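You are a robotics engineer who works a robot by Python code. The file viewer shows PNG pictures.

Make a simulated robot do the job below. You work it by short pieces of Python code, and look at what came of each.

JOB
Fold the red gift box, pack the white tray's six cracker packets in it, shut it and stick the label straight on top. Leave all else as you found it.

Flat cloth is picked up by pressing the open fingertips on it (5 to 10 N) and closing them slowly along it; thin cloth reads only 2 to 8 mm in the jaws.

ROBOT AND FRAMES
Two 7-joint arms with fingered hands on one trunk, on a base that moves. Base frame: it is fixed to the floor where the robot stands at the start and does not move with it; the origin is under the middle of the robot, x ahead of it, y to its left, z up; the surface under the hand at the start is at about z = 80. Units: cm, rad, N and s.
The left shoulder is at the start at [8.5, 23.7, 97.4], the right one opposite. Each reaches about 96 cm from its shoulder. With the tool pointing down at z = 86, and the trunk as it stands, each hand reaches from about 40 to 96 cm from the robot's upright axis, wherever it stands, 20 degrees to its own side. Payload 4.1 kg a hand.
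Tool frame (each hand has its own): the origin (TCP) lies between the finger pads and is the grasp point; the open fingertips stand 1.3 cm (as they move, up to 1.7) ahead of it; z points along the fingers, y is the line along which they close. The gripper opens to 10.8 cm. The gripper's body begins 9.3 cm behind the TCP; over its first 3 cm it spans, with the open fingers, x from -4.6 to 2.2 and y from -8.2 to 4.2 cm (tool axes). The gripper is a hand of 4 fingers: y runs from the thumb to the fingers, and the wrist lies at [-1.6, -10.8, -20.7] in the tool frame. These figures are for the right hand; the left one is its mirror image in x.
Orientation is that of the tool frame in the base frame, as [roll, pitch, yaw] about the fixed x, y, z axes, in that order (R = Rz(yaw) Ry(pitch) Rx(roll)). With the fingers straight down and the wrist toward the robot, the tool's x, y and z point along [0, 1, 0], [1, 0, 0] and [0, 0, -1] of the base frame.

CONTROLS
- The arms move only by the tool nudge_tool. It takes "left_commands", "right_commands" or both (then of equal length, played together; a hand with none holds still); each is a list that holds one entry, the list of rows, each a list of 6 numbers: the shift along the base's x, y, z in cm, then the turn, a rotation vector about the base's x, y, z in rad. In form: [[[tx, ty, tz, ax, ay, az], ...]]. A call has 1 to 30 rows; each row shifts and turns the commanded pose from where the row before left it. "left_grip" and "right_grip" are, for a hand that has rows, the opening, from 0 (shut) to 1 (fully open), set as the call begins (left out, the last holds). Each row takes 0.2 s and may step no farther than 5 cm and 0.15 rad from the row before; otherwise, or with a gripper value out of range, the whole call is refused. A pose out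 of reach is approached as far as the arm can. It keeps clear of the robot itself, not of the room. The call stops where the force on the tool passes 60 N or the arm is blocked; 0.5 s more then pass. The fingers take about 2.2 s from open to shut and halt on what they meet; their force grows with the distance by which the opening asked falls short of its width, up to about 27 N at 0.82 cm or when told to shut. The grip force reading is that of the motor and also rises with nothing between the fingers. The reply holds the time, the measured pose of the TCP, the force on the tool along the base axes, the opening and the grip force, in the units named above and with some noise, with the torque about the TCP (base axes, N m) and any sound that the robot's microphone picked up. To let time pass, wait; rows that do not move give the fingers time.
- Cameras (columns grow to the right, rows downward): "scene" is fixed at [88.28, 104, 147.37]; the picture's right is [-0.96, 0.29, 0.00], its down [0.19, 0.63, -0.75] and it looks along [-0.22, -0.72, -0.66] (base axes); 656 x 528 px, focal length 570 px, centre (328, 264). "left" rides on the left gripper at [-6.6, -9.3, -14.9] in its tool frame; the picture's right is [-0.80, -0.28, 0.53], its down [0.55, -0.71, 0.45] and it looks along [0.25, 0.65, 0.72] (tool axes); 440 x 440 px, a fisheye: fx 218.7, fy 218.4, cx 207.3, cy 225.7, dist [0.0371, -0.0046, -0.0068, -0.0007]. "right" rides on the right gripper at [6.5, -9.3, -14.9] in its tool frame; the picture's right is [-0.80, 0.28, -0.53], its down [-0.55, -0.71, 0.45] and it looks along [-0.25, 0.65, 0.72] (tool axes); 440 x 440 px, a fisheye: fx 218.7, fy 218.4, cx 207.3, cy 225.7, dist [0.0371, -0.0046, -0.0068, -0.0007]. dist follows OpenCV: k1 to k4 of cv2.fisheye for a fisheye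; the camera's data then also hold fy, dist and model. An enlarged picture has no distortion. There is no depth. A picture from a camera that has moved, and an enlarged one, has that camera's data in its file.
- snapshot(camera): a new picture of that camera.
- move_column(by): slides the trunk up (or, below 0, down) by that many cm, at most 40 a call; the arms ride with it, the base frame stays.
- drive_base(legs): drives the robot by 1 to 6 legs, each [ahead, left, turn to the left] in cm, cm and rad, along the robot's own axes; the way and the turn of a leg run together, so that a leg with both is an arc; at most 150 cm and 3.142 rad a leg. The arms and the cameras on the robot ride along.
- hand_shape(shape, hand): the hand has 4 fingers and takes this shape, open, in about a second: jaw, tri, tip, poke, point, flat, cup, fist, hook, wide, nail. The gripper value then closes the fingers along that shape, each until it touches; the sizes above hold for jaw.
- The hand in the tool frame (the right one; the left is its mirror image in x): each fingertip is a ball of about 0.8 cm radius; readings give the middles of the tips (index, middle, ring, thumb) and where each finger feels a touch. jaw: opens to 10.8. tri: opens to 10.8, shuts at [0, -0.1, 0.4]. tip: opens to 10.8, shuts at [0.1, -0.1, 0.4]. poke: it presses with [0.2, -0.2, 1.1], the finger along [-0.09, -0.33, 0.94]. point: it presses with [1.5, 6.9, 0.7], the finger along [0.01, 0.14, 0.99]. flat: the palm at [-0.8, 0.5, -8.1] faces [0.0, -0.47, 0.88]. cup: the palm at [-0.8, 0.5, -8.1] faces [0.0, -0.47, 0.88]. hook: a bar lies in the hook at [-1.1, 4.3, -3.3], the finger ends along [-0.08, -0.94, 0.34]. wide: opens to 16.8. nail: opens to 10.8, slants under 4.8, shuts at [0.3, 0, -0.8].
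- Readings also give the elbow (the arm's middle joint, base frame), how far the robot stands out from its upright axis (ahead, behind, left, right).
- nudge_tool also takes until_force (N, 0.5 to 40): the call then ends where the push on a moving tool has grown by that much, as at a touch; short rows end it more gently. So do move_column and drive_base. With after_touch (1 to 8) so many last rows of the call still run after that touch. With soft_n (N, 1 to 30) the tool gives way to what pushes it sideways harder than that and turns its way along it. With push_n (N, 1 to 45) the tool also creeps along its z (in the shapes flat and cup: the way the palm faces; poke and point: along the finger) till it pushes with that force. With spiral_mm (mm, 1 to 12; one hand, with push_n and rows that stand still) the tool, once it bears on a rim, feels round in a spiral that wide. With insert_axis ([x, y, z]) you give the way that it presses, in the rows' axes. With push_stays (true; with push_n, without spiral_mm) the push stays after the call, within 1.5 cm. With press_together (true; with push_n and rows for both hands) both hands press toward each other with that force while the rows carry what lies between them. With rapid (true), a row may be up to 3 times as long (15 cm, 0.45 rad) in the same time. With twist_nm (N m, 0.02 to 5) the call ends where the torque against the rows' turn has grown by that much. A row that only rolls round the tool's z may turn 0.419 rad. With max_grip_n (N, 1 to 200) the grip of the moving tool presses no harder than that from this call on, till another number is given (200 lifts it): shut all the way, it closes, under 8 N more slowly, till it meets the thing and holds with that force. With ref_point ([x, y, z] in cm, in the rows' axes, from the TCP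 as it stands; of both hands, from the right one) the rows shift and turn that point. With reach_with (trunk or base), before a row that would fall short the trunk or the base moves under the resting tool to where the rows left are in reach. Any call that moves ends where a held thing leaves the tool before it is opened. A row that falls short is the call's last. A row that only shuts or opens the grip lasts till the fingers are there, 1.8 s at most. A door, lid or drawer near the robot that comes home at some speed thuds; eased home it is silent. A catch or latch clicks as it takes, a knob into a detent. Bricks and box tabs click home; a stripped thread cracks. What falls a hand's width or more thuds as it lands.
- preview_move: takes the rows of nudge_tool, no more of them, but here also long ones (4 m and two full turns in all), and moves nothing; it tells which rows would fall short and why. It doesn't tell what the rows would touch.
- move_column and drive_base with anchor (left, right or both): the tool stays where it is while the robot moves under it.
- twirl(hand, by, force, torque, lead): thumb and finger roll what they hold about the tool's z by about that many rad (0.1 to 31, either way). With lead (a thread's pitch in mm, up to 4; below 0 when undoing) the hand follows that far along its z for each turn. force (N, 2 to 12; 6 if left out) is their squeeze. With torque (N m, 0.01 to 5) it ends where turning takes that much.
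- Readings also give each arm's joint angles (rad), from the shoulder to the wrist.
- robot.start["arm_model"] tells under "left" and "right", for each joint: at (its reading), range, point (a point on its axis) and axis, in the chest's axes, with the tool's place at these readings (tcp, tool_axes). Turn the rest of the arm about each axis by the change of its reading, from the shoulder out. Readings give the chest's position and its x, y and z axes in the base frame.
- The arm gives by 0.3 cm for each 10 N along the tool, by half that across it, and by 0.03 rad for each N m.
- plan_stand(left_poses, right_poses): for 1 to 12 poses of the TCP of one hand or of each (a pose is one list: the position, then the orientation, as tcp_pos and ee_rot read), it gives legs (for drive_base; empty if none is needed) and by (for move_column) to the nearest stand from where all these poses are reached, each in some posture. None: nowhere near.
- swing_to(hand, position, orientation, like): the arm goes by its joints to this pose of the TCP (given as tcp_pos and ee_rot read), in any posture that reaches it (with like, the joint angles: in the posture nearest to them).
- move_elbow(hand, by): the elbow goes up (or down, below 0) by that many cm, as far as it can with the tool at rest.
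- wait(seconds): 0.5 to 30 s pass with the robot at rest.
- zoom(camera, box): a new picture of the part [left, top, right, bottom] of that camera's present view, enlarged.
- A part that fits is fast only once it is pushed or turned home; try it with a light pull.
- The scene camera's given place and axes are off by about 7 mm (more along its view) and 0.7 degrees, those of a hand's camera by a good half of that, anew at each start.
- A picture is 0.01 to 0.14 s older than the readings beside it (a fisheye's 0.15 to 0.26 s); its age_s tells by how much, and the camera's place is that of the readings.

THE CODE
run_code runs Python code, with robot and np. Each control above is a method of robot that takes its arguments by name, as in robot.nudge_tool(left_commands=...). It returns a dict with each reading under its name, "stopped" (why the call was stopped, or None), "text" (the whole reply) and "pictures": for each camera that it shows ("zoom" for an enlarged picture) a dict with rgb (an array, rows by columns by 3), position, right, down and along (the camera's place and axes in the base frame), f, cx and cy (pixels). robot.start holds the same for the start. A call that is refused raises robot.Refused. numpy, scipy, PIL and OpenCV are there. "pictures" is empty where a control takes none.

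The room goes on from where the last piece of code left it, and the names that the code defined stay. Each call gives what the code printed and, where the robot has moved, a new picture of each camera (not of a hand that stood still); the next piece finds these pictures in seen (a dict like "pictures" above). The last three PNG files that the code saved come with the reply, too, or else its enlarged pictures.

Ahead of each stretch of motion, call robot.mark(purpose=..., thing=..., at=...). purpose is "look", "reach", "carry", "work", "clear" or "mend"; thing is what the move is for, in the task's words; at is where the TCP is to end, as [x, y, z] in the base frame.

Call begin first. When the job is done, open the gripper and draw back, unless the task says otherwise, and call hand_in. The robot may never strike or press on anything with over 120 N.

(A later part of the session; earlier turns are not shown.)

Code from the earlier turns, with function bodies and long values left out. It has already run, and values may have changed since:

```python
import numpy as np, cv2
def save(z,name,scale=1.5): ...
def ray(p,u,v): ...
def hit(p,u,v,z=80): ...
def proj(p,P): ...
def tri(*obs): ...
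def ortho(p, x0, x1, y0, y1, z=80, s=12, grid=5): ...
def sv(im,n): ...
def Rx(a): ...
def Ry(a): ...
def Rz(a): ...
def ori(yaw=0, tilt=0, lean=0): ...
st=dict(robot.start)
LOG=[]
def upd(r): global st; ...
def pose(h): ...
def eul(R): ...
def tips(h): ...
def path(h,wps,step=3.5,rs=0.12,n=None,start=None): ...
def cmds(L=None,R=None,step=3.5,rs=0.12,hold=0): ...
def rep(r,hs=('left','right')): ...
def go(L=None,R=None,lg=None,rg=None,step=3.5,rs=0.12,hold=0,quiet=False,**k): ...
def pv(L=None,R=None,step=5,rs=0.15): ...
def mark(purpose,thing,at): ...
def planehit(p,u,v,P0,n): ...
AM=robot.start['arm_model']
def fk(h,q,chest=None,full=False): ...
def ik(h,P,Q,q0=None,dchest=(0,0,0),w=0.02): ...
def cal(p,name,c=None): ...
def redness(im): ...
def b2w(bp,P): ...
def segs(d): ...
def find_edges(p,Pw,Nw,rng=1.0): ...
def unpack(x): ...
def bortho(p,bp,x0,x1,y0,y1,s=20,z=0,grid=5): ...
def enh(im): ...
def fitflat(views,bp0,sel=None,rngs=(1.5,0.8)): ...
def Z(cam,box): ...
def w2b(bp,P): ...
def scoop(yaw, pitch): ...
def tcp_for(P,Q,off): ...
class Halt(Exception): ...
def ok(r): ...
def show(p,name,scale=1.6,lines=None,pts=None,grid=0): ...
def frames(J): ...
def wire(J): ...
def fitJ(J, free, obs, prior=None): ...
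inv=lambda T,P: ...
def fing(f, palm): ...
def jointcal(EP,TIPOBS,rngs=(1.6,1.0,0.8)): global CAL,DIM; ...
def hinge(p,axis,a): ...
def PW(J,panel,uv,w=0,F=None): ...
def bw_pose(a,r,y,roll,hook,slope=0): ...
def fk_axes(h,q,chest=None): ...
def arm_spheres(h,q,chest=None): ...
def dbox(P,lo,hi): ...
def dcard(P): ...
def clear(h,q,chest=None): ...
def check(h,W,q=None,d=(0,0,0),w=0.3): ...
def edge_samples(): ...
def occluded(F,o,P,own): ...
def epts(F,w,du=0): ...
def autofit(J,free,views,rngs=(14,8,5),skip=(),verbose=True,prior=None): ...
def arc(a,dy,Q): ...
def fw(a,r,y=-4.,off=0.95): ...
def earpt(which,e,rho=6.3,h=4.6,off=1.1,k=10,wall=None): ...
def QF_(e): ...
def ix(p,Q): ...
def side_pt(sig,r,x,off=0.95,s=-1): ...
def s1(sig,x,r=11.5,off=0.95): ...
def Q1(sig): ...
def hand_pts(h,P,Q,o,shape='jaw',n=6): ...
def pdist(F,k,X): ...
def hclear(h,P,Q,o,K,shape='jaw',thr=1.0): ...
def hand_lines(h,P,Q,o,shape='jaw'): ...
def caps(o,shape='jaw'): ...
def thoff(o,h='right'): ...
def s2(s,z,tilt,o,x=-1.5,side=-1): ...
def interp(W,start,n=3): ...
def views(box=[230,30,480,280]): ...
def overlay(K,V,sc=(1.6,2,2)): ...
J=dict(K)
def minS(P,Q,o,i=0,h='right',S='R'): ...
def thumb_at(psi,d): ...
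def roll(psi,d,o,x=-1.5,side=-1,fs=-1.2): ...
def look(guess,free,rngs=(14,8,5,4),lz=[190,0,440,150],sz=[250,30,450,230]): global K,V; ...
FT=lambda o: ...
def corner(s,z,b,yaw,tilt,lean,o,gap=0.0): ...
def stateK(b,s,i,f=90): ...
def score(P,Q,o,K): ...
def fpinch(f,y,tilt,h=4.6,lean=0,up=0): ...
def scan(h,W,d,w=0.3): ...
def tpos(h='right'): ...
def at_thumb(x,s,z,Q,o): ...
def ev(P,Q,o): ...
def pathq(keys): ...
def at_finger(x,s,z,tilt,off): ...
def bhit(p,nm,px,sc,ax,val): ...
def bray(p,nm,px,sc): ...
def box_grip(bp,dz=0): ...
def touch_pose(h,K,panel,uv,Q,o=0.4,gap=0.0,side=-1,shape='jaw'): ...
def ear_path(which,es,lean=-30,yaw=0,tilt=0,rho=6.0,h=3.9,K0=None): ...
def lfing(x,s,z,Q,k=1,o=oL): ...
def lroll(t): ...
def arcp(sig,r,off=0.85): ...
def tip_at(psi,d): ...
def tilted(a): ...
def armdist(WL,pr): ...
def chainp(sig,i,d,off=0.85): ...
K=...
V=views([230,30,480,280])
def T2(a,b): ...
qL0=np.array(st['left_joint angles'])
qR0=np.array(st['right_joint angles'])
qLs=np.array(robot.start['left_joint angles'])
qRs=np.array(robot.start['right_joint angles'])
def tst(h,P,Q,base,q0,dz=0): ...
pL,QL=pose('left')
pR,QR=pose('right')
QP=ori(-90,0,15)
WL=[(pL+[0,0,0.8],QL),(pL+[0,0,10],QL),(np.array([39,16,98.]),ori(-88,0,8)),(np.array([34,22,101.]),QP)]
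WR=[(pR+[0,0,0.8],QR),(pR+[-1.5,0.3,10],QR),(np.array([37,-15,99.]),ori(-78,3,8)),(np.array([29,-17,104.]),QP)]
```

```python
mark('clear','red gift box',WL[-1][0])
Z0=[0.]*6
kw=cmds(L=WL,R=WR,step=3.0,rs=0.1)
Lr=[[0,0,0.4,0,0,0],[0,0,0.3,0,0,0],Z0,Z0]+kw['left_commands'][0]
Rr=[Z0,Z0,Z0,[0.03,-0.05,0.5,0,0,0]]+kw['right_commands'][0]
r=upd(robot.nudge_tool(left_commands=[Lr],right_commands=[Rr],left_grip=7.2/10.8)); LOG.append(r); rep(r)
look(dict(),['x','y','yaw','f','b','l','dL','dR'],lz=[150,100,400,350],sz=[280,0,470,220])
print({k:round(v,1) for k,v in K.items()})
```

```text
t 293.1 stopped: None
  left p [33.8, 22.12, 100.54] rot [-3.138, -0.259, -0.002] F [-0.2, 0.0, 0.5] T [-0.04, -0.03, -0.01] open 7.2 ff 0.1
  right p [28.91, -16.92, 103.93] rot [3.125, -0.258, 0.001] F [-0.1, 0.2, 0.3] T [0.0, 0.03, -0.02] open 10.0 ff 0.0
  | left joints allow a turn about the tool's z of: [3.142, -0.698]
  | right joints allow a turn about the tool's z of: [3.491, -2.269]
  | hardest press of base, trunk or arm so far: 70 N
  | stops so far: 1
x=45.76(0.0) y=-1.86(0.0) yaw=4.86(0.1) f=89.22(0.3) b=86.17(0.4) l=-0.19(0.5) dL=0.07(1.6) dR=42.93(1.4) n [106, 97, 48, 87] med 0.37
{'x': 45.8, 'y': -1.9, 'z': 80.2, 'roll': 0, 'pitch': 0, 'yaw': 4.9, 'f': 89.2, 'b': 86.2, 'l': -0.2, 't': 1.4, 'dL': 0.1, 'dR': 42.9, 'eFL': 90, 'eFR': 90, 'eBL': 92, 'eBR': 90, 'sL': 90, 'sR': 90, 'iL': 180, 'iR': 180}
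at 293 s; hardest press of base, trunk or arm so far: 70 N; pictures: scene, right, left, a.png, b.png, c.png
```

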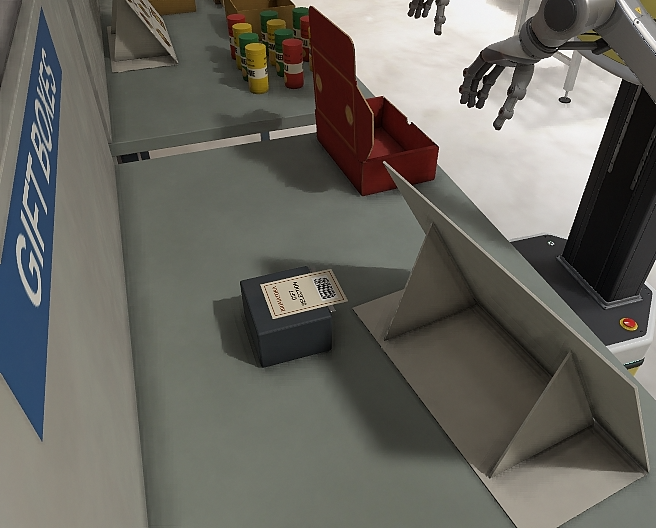

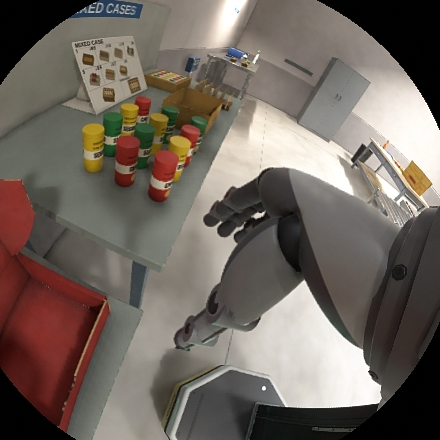

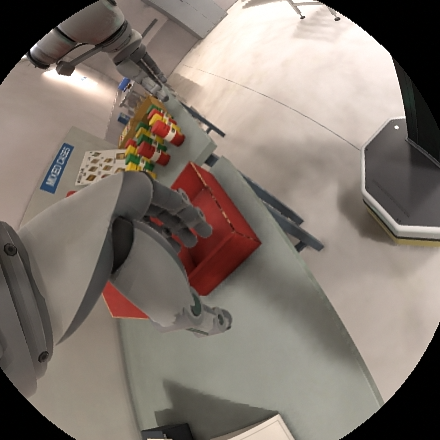

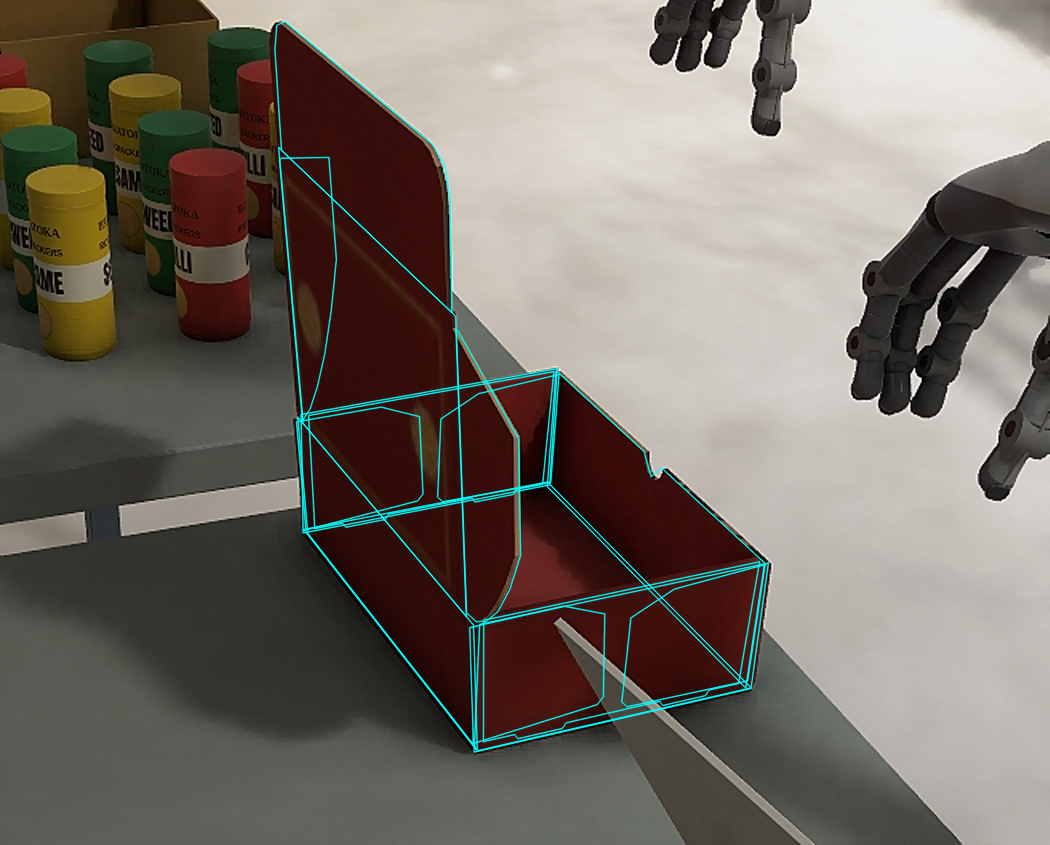

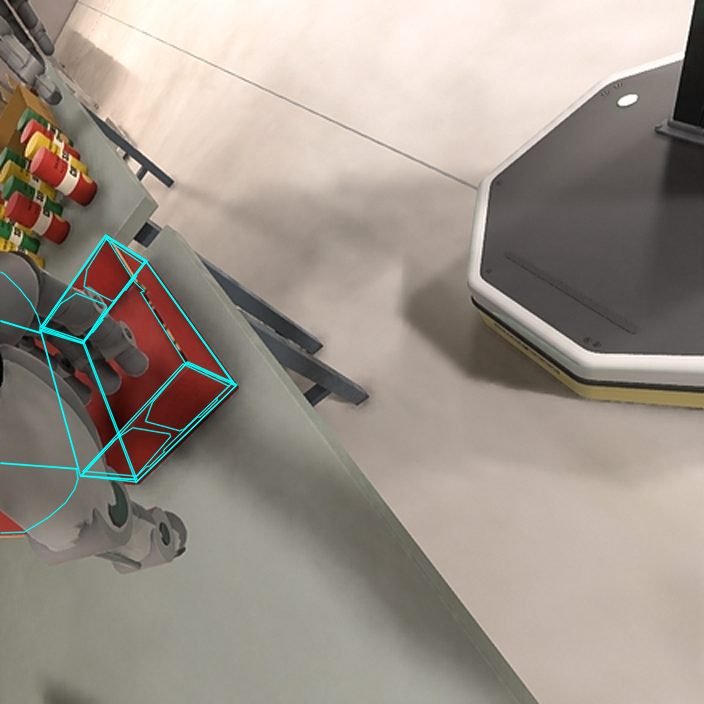

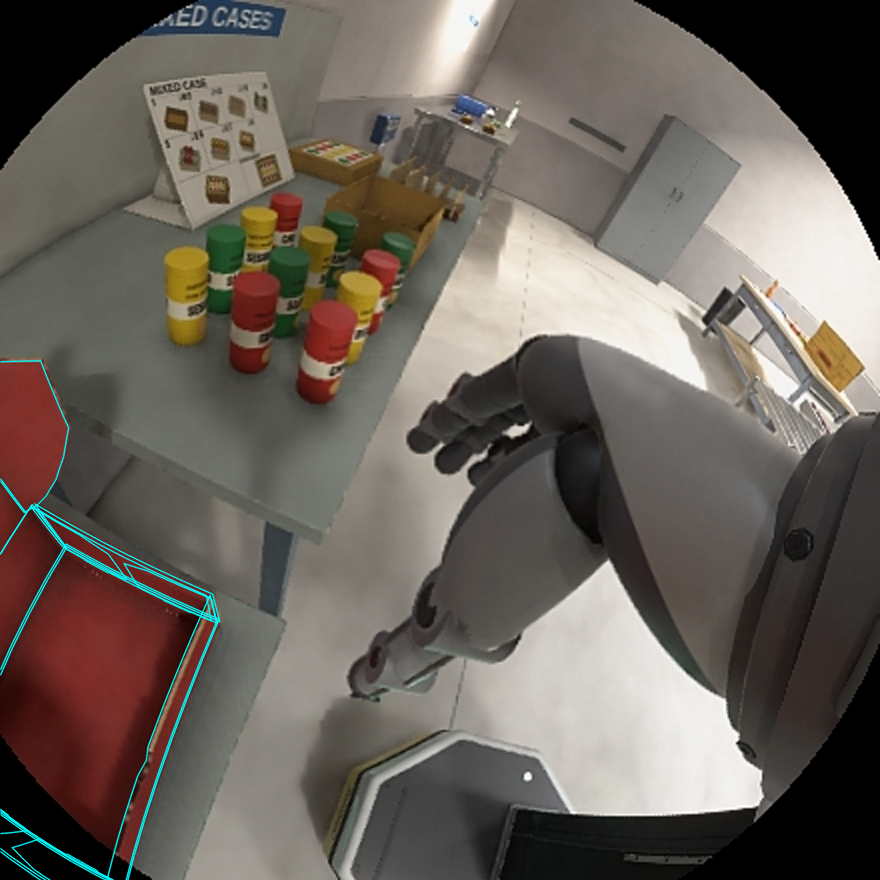

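```python
J.update(K); BP=np.array([J['x'],J['y'],J['yaw']])
p=cal(V[3][1],'left')
print('leg',hit(p,365/1.6,403/1.6,0),hit(p,320/1.6,350/1.6,0),'base front',hit(p,470/1.6,300/1.6,20),hit(p,485/1.6,340/1.6,5))
mark('reach','cracker packets in the white tray',[34,66,104])
r=upd(robot.drive_base(legs=[[5,83,0]])); LOG.append(r); rep(r); print(r['robot x, y, heading'])
pr=robot.snapshot(camera='right')['pictures']['right']; pl=robot.snapshot(camera='left')['pictures']['left']
save(pr,'a.png',2); save(pl,'b.png',2)
```

```text
leg [ 38.28 -10.14   0.  ] [ 38.42 -30.5    0.  ] base front [ 8.09 -7.97 20.  ] [10.03 -5.07  5.  ]
t 298.1 stopped: None
  left p [38.91, 104.68, 100.58] rot [-3.137, -0.254, -0.004] F [0.3, 0.3, -0.6] T [-0.03, 0.0, 0.0] open 7.2 ff 0.1
  right p [34.13, 65.78, 103.82] rot [3.122, -0.254, 0.0] F [-0.2, -0.7, 0.6] T [-0.03, -0.02, 0.0] open 10.0 ff 0.0
  | hardest press of base, trunk or arm so far: 70 N
  | stops so far: 1
[-13.61, 84.34, -0.004]
at 298 s; hardest press of base, trunk or arm so far: 70 N; pictures: scene, right, left, a.png, b.png
```

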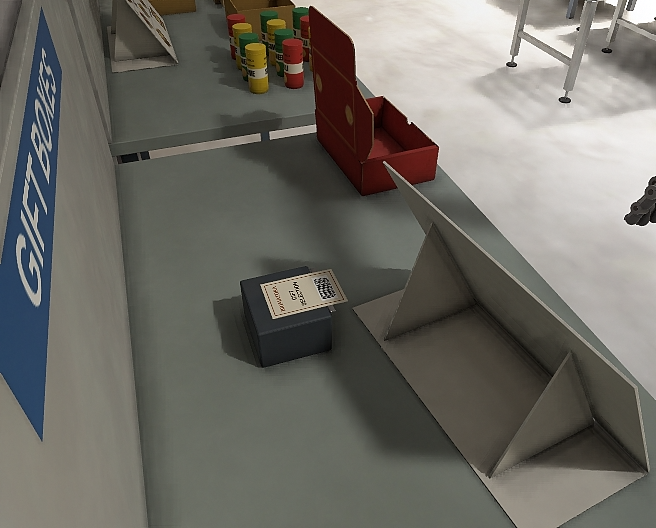

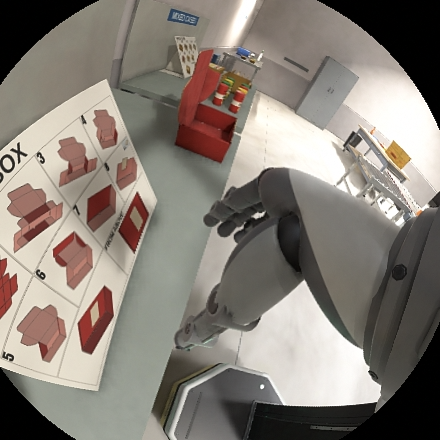

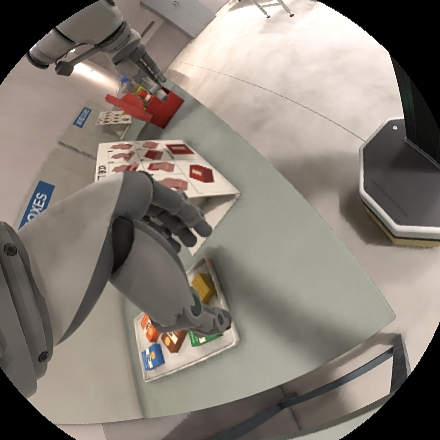

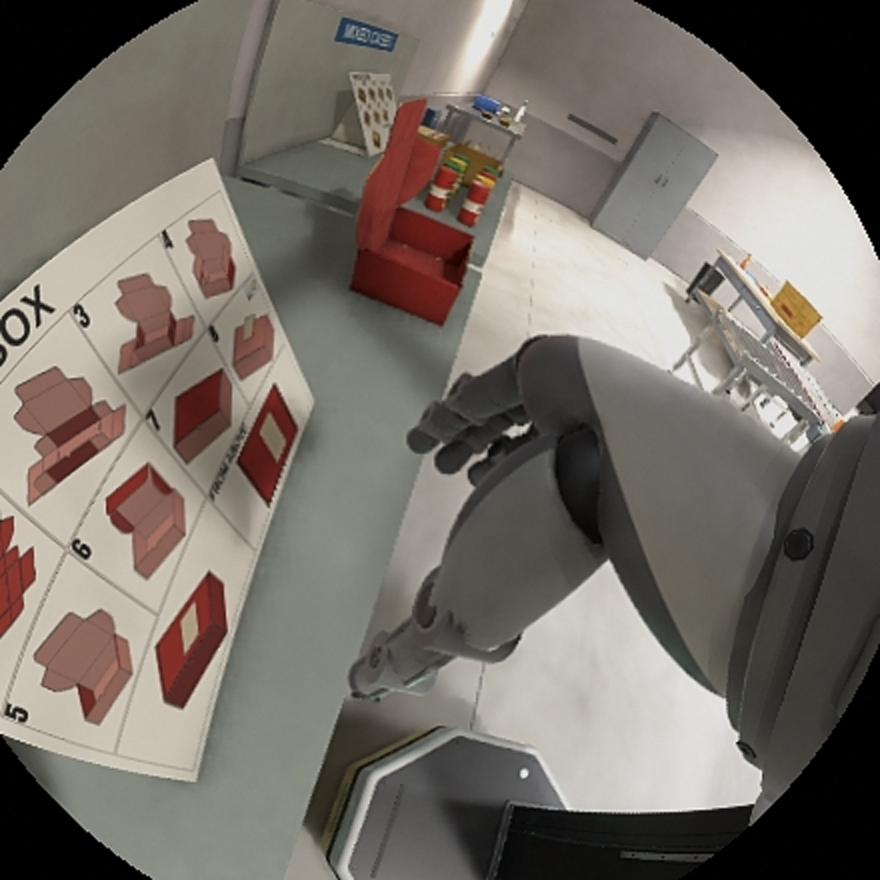

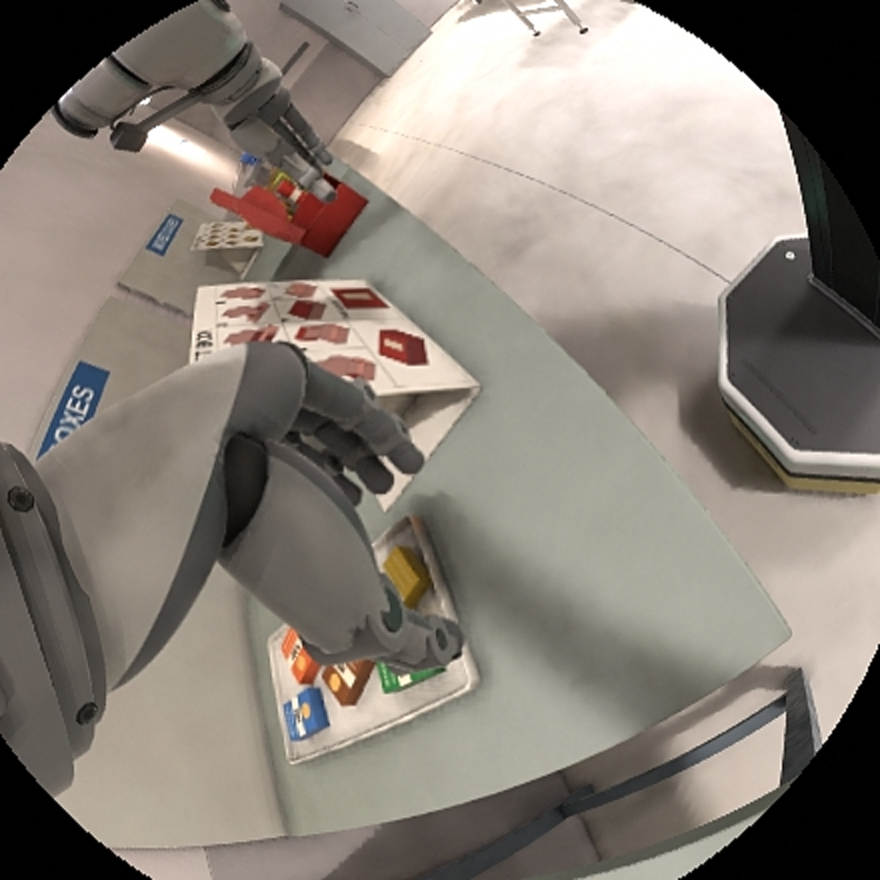

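```python
zc3=Z('right',[95,170,175,265]); zc4=Z('right',[0,200,180,400]); zty=Z('left',[120,245,260,395])
save(zc3,'a.png',2); save(zc4,'b.png',2); save(zty,'c.png',2)
p=cal(pl,'left')
print('corner',hit(p,790/2,635/2),'tray',[hit(p,u/2,v/2,82).round(1) for u,v in ((412,515),(478,688),(290,762),(268,640))], hit(p,480/2,387/2),hit(p,385/2,510/2))
```

```text
corner [ 29.48 116.45  80.  ] tray [array([53. , 88.8, 82. ]), array([ 52.7, 108.1,  82. ]), array([ 87.9, 107.6,  82. ]), array([88. , 88.4, 82. ])] [39.74 80.36 80.  ] [58.26 83.69 80.  ]
at 298 s; hardest press of base, trunk or arm so far: 70 N; pictures: a.png, b.png, c.png
```

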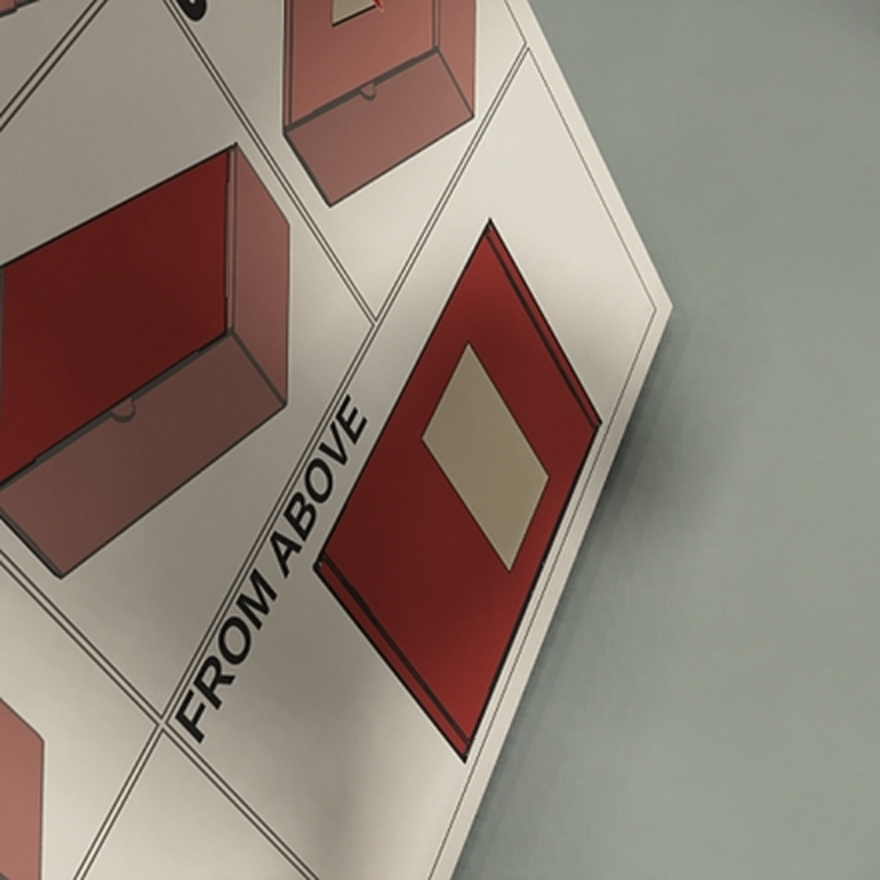

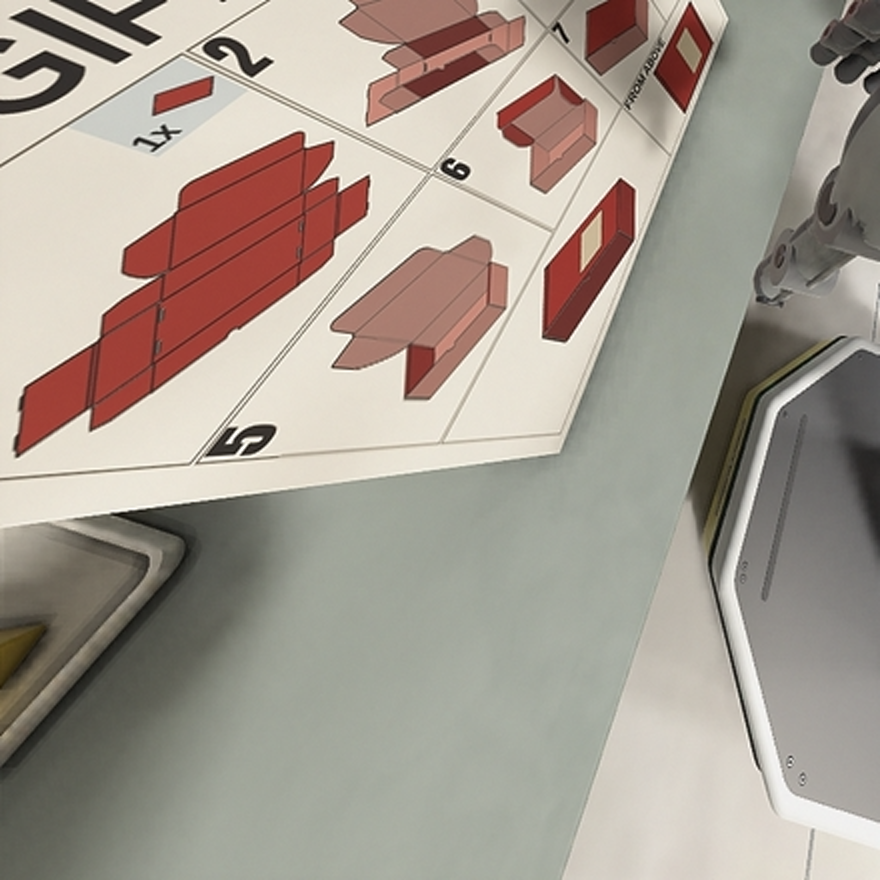

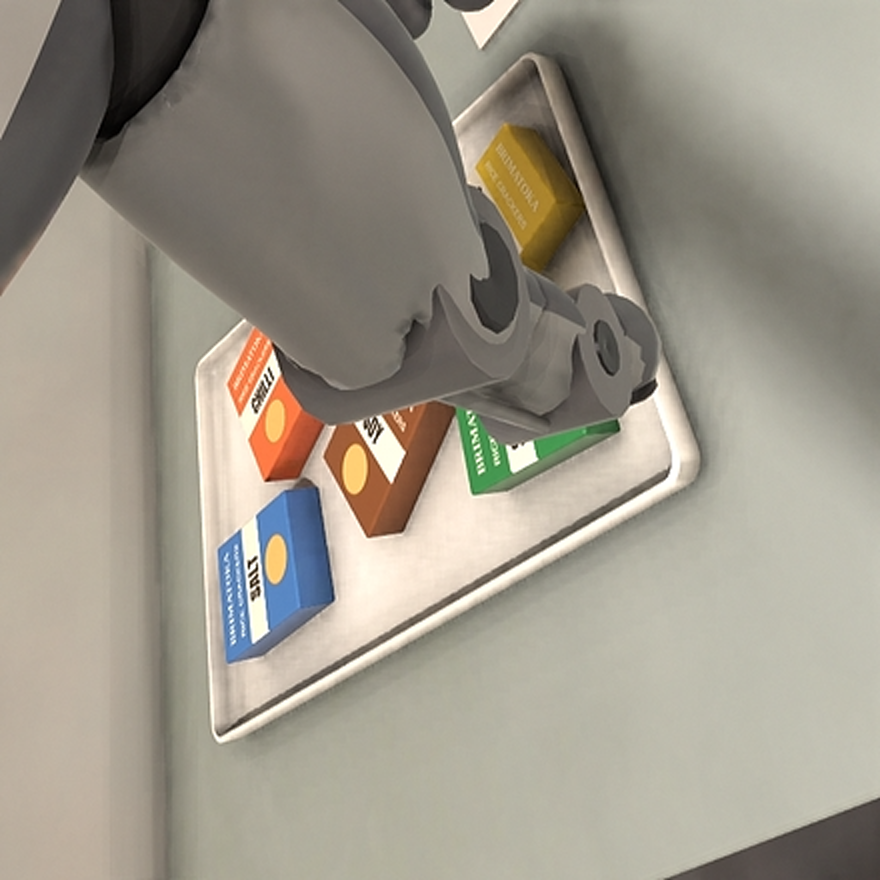

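```python
H=cv2.getPerspectiveTransform(np.float32([[315,567],[490,219],[602,425],[466,763]]),np.float32([[8.45,13.17],[8.45,-13.17],[-8.45,-13.17],[-8.45,13.17]]))
print(cv2.perspectiveTransform(np.float32([[[422,437],[469,343],[549,478],[510,573]]]),H).round(2))
p=cal(zty,'left')
im=ortho(p,50,92,84,112,z=83,s=22); sv(im,'a.png')
for z in (82.5,83,83.5): print(z,[hit(p,u/2,v/2,z).round(2) for u,v in ((218,545),(290,489),(301,612),(227,662))])
print('bottom',[hit(p,u/2,v/2,80.3).round(2) for u,v in ((318,487),(334,600),(258,654))])
```

```text
[[[ 5.73  1.68]
  [ 5.62 -5.8 ]
  [-5.55 -5.81]
  [-5.6   1.72]]]
82.5 [array([85.56, 99.47, 82.5 ]), array([77.82, 99.36, 82.5 ]), array([ 77.95, 104.79,  82.5 ]), array([ 85.3 , 104.92,  82.5 ])]
83 [array([84.63, 99.71, 83.  ]), array([77.02, 99.6 , 83.  ]), array([ 77.15, 104.94,  83.  ]), array([ 84.38, 105.07,  83.  ])]
83.5 [array([83.71, 99.95, 83.5 ]), array([76.22, 99.84, 83.5 ]), array([ 76.35, 105.09,  83.5 ]), array([ 83.46, 105.22,  83.5 ])]
bottom [array([78.59, 99.17, 80.3 ]), array([ 78.37, 104.48,  80.3 ]), array([ 86.02, 104.76,  80.3 ])]
at 298 s; hardest press of base, trunk or arm so far: 70 N; pictures: a.png
```

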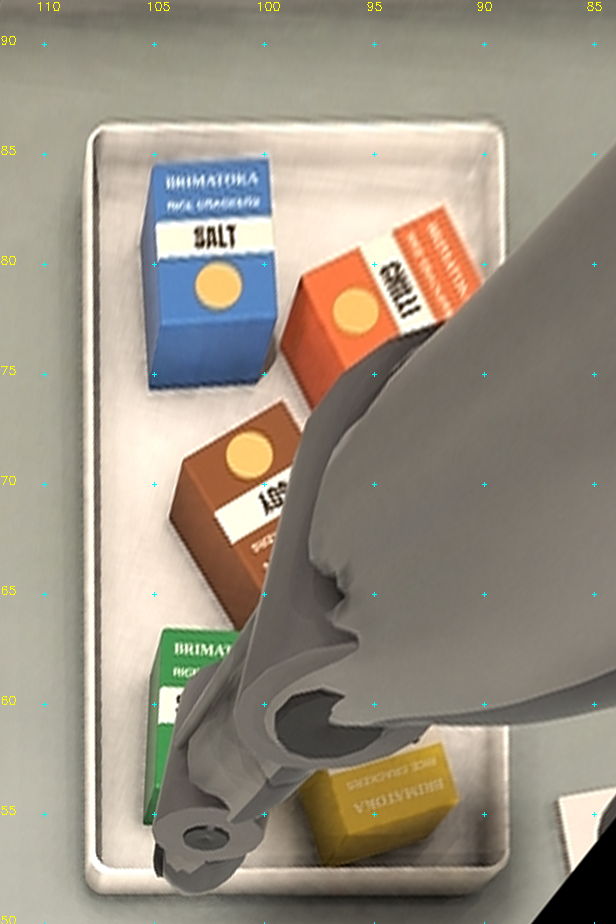

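```python
LABT=np.array([0.05,-2.05])
mark('reach','cracker packets in the white tray',[45,92,104])
r=upd(robot.drive_base(legs=[[10.6,26,0]])); LOG.append(r); rep(r); print(r['robot x, y, heading'])
pr=robot.snapshot(camera='right')['pictures']['right']; pl2=robot.snapshot(camera='left')['pictures']['left']
print(proj(cal(pr,'right'),[[53,89,82],[53,108,82],[88,108,82],[88,89,82]]))
print(proj(cal(pl2,'left'),[[53,89,82],[53,108,82],[88,108,82],[88,89,82]]))
```

```text
t 300.1 stopped: None
  left p [49.39, 130.52, 100.66] rot [-3.133, -0.256, -0.007] F [-1.1, -0.4, 0.1] T [0.0, 0.01, -0.02] open 7.2 ff 0.1
  right p [44.68, 91.32, 104.0] rot [3.122, -0.257, -0.001] F [-0.8, 0.5, 0.0] T [0.02, 0.0, -0.02] open 10.0 ff 0.0
  | hardest press of base, trunk or arm so far: 70 N
  | stops so far: 1
[-2.9, 110.32, -0.004]
[[122.86 290.95]
 [ 74.07 390.12]
 [-55.78 276.18]
 [ -5.65 210.74]]
[[204.62 160.75]
 [229.43 204.65]
 [147.76 287.31]
 [141.01 239.21]]
at 300 s; hardest press of base, trunk or arm so far: 70 N; pictures: scene, right, left
```

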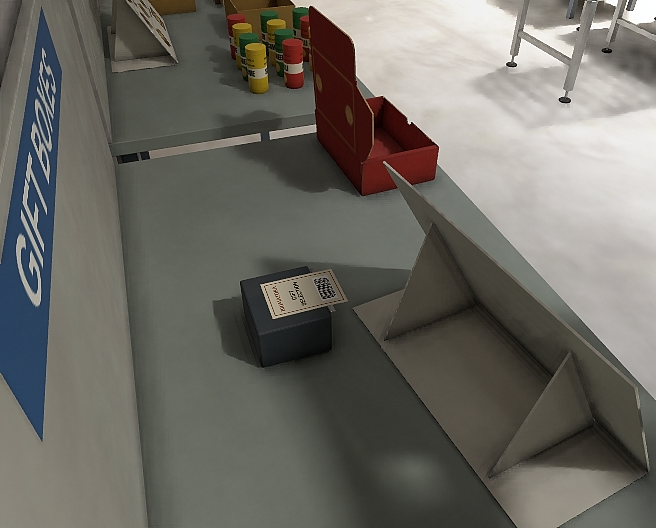

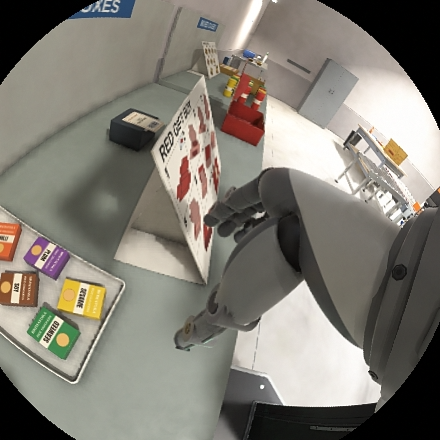

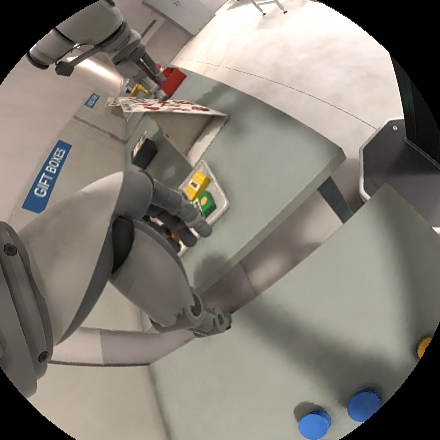

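```python
zr1=Z('right',[0,215,135,375]); zl1=Z('left',[160,150,240,250])
a=ortho(cal(zr1,'right'),50,88,85,111,z=82.6,s=24); b=ortho(cal(zty,'left'),50,88,85,111,z=82.6,s=24); c=ortho(cal(zl1,'left'),50,88,85,111,z=82.6,s=24)
sv(np.concatenate([a,b],1),'a.png'); sv(c,'b.png'); save(zr1,'c.png',2)
```

```text
at 300 s; hardest press of base, trunk or arm so far: 70 N; pictures: a.png, b.png, c.png
```

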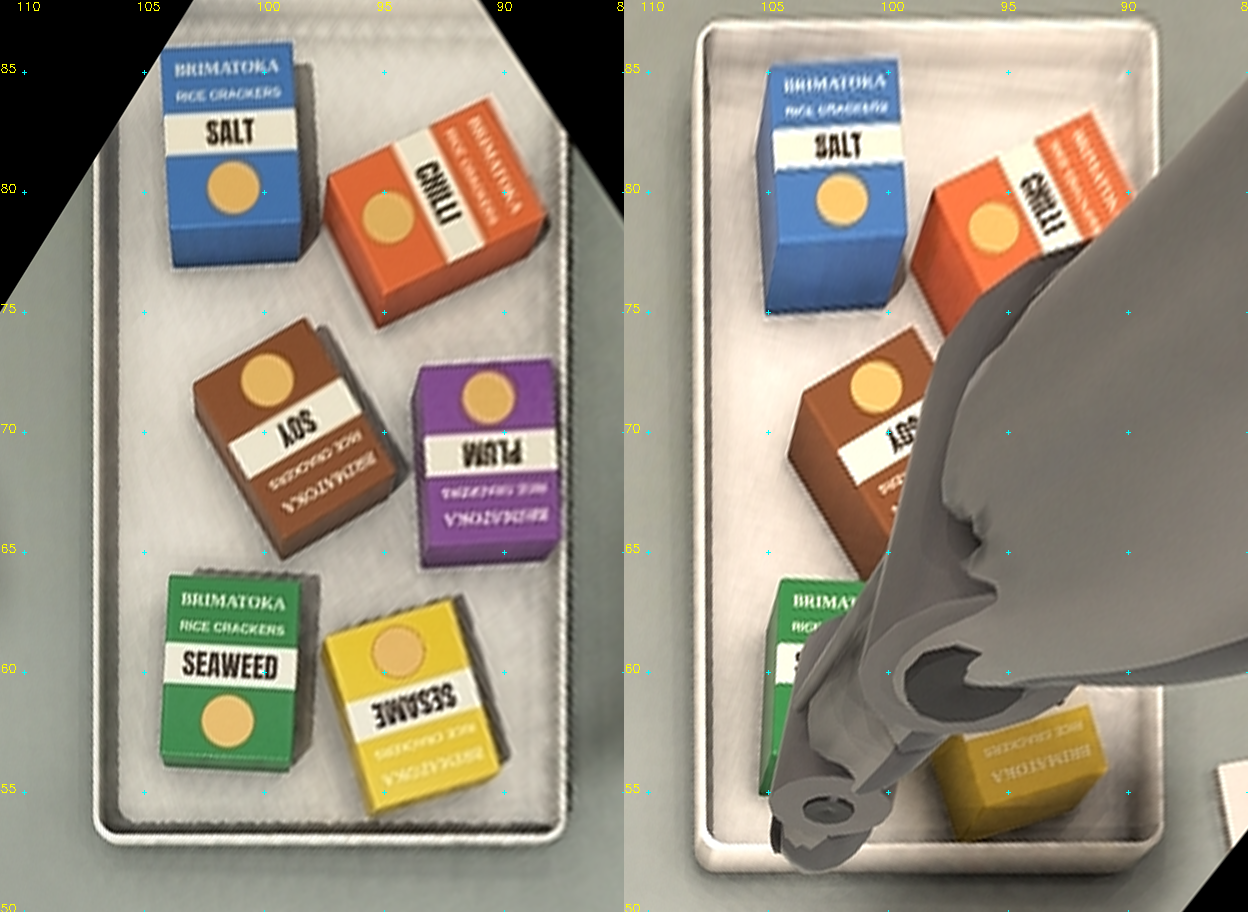

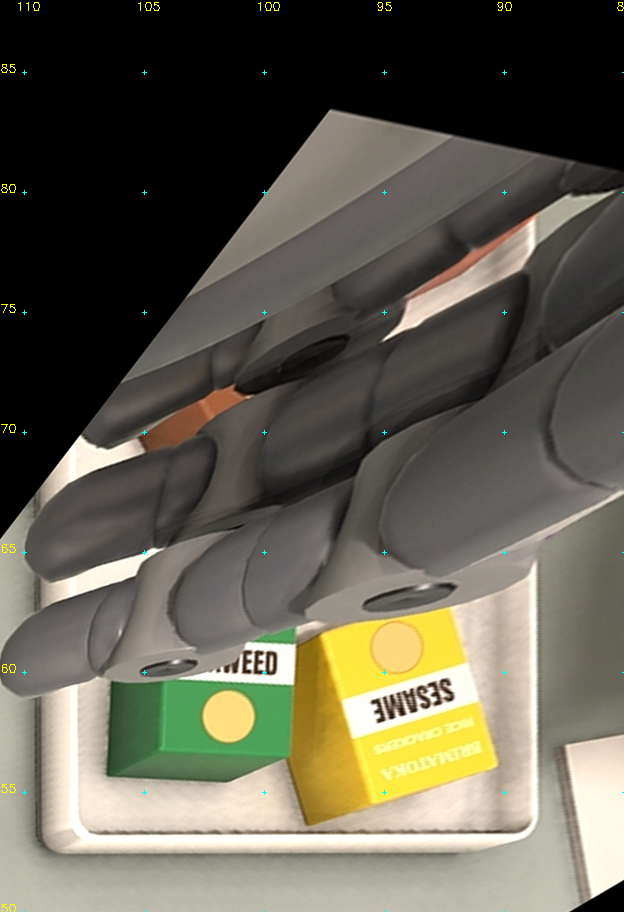

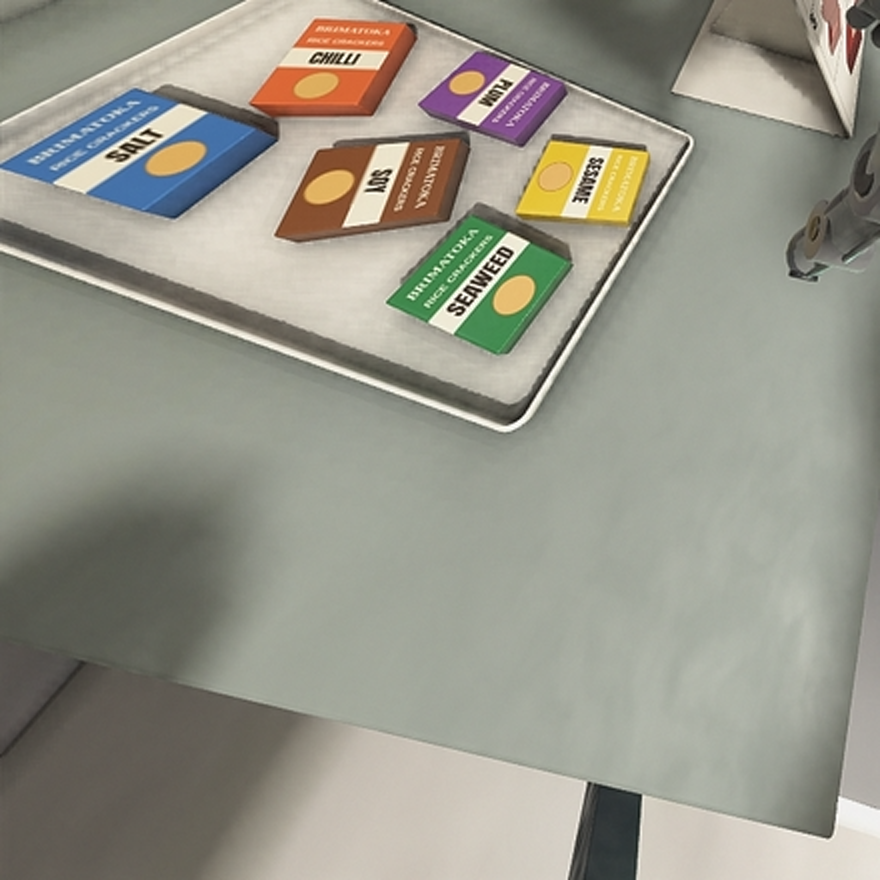

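```python
PK={'blue':[82.2,101.55,2.2],'orange':[79.8,92.9,-63.4],'brown':[70.05,98.8,29.2],'purple':[69.2,90.65,1.9],'green':[60.3,101.4,-2.4],'yellow':[58.7,93.9,15.]}
PL,PWD,PH=7.6,5.45,2.3; ZT=82.6
def prect(k,z=ZT):
    x,y,a=PK[k] if isinstance(k,str) else k
    return np.array([[x,y,z]])+np.array([[1,1,0],[1,-1,0],[-1,-1,0],[-1,1,0],[1,1,0]])*[PL/2,PWD/2,0]@Rz(a).T
def pdraw(p,x0,x1,y0,y1,z=ZT,s=30,ks=None,extra=()):
    im=ortho(p,x0,x1,y0,y1,z=z,s=s)
    for k in (PK if ks is None else ks):
        R=prect(k); uv=np.stack([(y1-R[:,1])*s,(x1-R[:,0])*s],1); cv2.polylines(im,[np.round(uv*8).astype(np.int32)],False,(0,255,255),1,cv2.LINE_AA,3)
    for P in extra: cv2.circle(im,(int((y1-P[1])*s),int((x1-P[0])*s)),int(0.8*s),(255,0,255),1,cv2.LINE_AA)
    return im
def gtips(h,P,Q,o):
    m=np.array([1 if h=='right' else -1,1,1]); T=np.r_[FT(o)*m,[thoff(o,h)]]; return P+T@Q.T
def grasp(h,pk,yaw,lean=0,tilt=0,along=0.0,across=0.0,zt=81.6):
    # TCP so that the middle finger and the thumb straddle the packet's middle; tips' mean height zt
    Q=ori(yaw,tilt,lean); m=1 if h=='right' else -1
    off=np.array([-0.8*m,0,0.4]); C=np.array([pk[0],pk[1],zt])+Rz(yaw)@np.array([across,along,0])
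    return C-Q@off,Q
print(st['left_fingertips'],st['right_fingertips'])
GR=grasp('right',PK['brown'],-60.8,lean=7,along=0.2,across=-0.15); GL=grasp('left',PK['yellow'],-75,lean=-3,across=0.25,along=-0.3)
print(GR[0],gtips('right',*GR,6.7).round(2)); print(GL[0],gtips('left',*GL,6.7).round(2))
sv(pdraw(cal(zr1,'right'),50,88,85,111,s=24,extra=list(gtips('right',*GR,6.7))+list(gtips('left',*GL,6.7))),'a.png')
pR,QR=pose('right')
WR=[(np.array([56,97,100.]),ori(-75,0,11)),(GR[0]+[-1.5,0,7],GR[1]),(GR[0]+[0,0,4],GR[1]),GR]
check('right',interp(WR,pose('right'),2)); pv(R=WR)
```

```text
[[-0.92, 4.31, 0.35], [1.03, 4.41, 0.36], [2.64, 4.42, 0.0], [0.52, -4.42, 0.27]] [[0.81, 5.78, 0.3], [-1.02, 5.71, 0.47], [-2.85, 5.86, 0.08], [-0.76, -5.77, 0.29]]
[70.8  99.39 82.09] [[ 73.66  96.24  81.71]
 [ 72.01  95.31  81.53]
 [ 70.41  94.42  81.7 ]
 [ 68.46 102.89  81.55]]
[57.72 93.38 82.04] [[57.9  89.13 81.59]
 [59.74 89.62 81.54]
 [61.5  90.09 81.84]
 [57.   97.53 81.52]]
[ 50.34  94.16 102.  ] err 0.0 [ 2.2   0.76 -2.08  1.91 -1.44  1.48 -0.29] elb [ 35.  79. 142.] wr [ 43. 104. 122.] {'tubes': 126.7, 'table': 28.0, 'card': 9.1}
[ 56.  97. 100.] err 0.0 [ 2.13  0.69 -2.06  1.73 -1.49  1.42 -0.49] elb [ 37.  81. 139.] wr [ 48. 106. 120.] {'tubes': 127.7, 'table': 26.1, 'card': 9.4}
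[62.65 98.2  94.55] err 0.0 [ 2.    0.59 -2.08  1.5  -1.57  1.33 -0.7 ] elb [ 41.  83. 134.] wr [ 54. 106. 115.] {'tubes': 128.0, 'table': 20.7, 'card': 12.4}
[69.3  99.39 89.09] err 0.0 [ 1.86  0.48 -2.08  1.22 -1.6   1.23 -0.94] elb [ 43.  86. 128.] wr [ 60. 107. 109.] {'tubes': 128.6, 'table': 15.4, 'card': 11.5}
[70.05 99.39 87.59] err 0.0 [ 1.83  0.46 -2.09  1.17 -1.61  1.21 -0.95] elb [ 43.  86. 127.] wr [ 61. 107. 108.] {'tubes': 128.6, 'table': 13.9, 'card': 10.3}
[70.8  99.39 86.09] err 0.0 [ 1.8   0.44 -2.09  1.12 -1.62  1.2  -0.96] elb [ 44.  86. 125.] wr [ 62. 107. 106.] {'tubes': 128.7, 'table': 12.4, 'card': 9.2}
[70.8  99.39 84.09] err 0.0 [ 1.77  0.42 -2.1   1.1  -1.63  1.18 -0.95] elb [ 44.  87. 124.] wr [ 62. 107. 104.] {'tubes': 128.7, 'table': 10.4, 'card': 8.0}
[70.8  99.39 82.09] err 0.0 [ 1.74  0.4  -2.11  1.08 -1.64  1.17 -0.94] elb [ 44.  87. 122.] wr [ 62. 107. 102.] {'tubes': 128.7, 'table': 8.4, 'card': 6.9}
every row is in reach
right fingertips at the last pose, as now bent (base frame): [[74.5, 95.1, 81.7], [72.8, 94.2, 81.4], [71.3, 93.2, 81.7], [67.5, 104.4, 81.6]]
at 300 s; hardest press of base, trunk or arm so far: 70 N; pictures: scene, a.png
```

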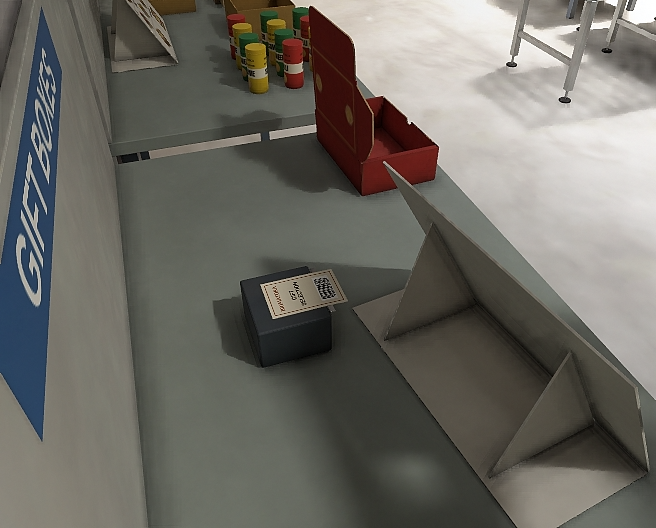

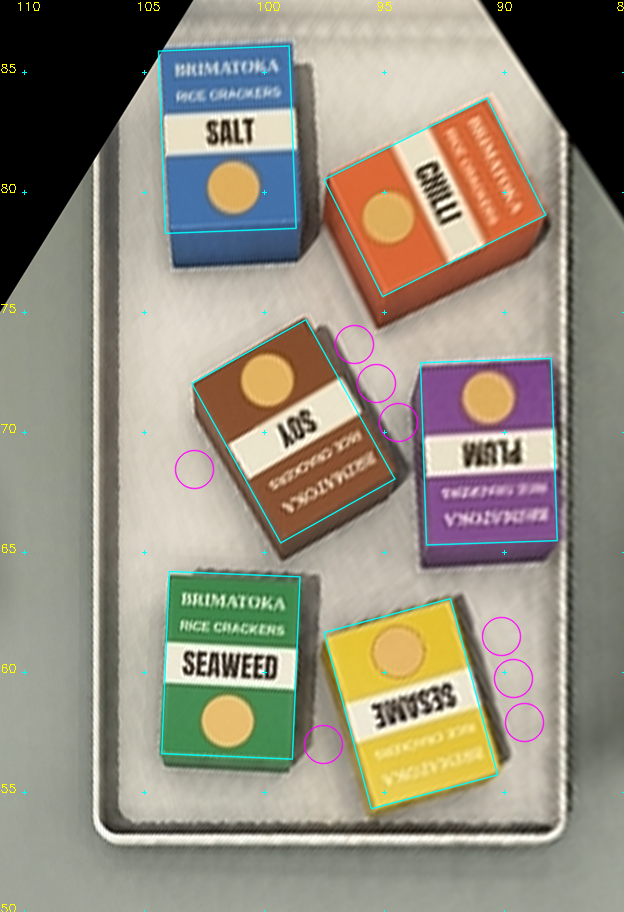

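```python
GR=grasp('right',PK['brown'],-60.8,lean=7,along=0.8,across=-0.1)
WR=[(np.array([56,97,100.]),ori(-75,0,11)),(GR[0]+[-2,0,8],GR[1]),(GR[0]+[0,0,3.5],GR[1])]
mark('reach','brown cracker packet',GR[0])
r=ok(go(R=WR,rg=6.7/10.8,step=3.0,rs=0.1,hold=1))
def handortho(h,C,rad=9,z=ZT,extra=(),name='a.png',ks=None):
    p=cal(robot.snapshot(camera=h)['pictures'][h],h)
    uv=proj(p,[[C[0]+a*rad,C[1]+b*rad,z] for a in (-1,1) for b in (-1,1)]); lo=np.clip(uv.min(0),0,439); hi=np.clip(uv.max(0),1,440)
    zz=cal(Z(h,[int(lo[0]),int(lo[1]),int(hi[0]),int(hi[1])]),h)
    sv(pdraw(zz,C[0]-rad,C[0]+rad,C[1]-rad,C[1]+rad,z=z,s=int(400/rad),ks=ks,extra=extra),name); return zz
zz=handortho('right',PK['brown'],rad=11,extra=gtips('right',*GR,6.7)); print(tips('right'))
```

```text
t 303.3 stopped: None
  right p [71.48, 99.85, 85.59] rot [-3.14, -0.123, 0.51] F [0.7, 0.1, 0.7] T [0.01, 0.02, 0.01] open 6.63 ff 0.0
  | right joints allow a turn about the tool's z of: [1.047, -3.142]
  | hardest press of base, trunk or arm so far: 70 N
  | stops so far: 1
[[ 74.33  96.74  85.25]
 [ 72.69  95.78  85.06]
 [ 71.11  94.79  85.2 ]
 [ 69.24 103.31  85.15]]
at 303 s; hardest press of base, trunk or arm so far: 70 N; pictures: scene, right, a.png
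```

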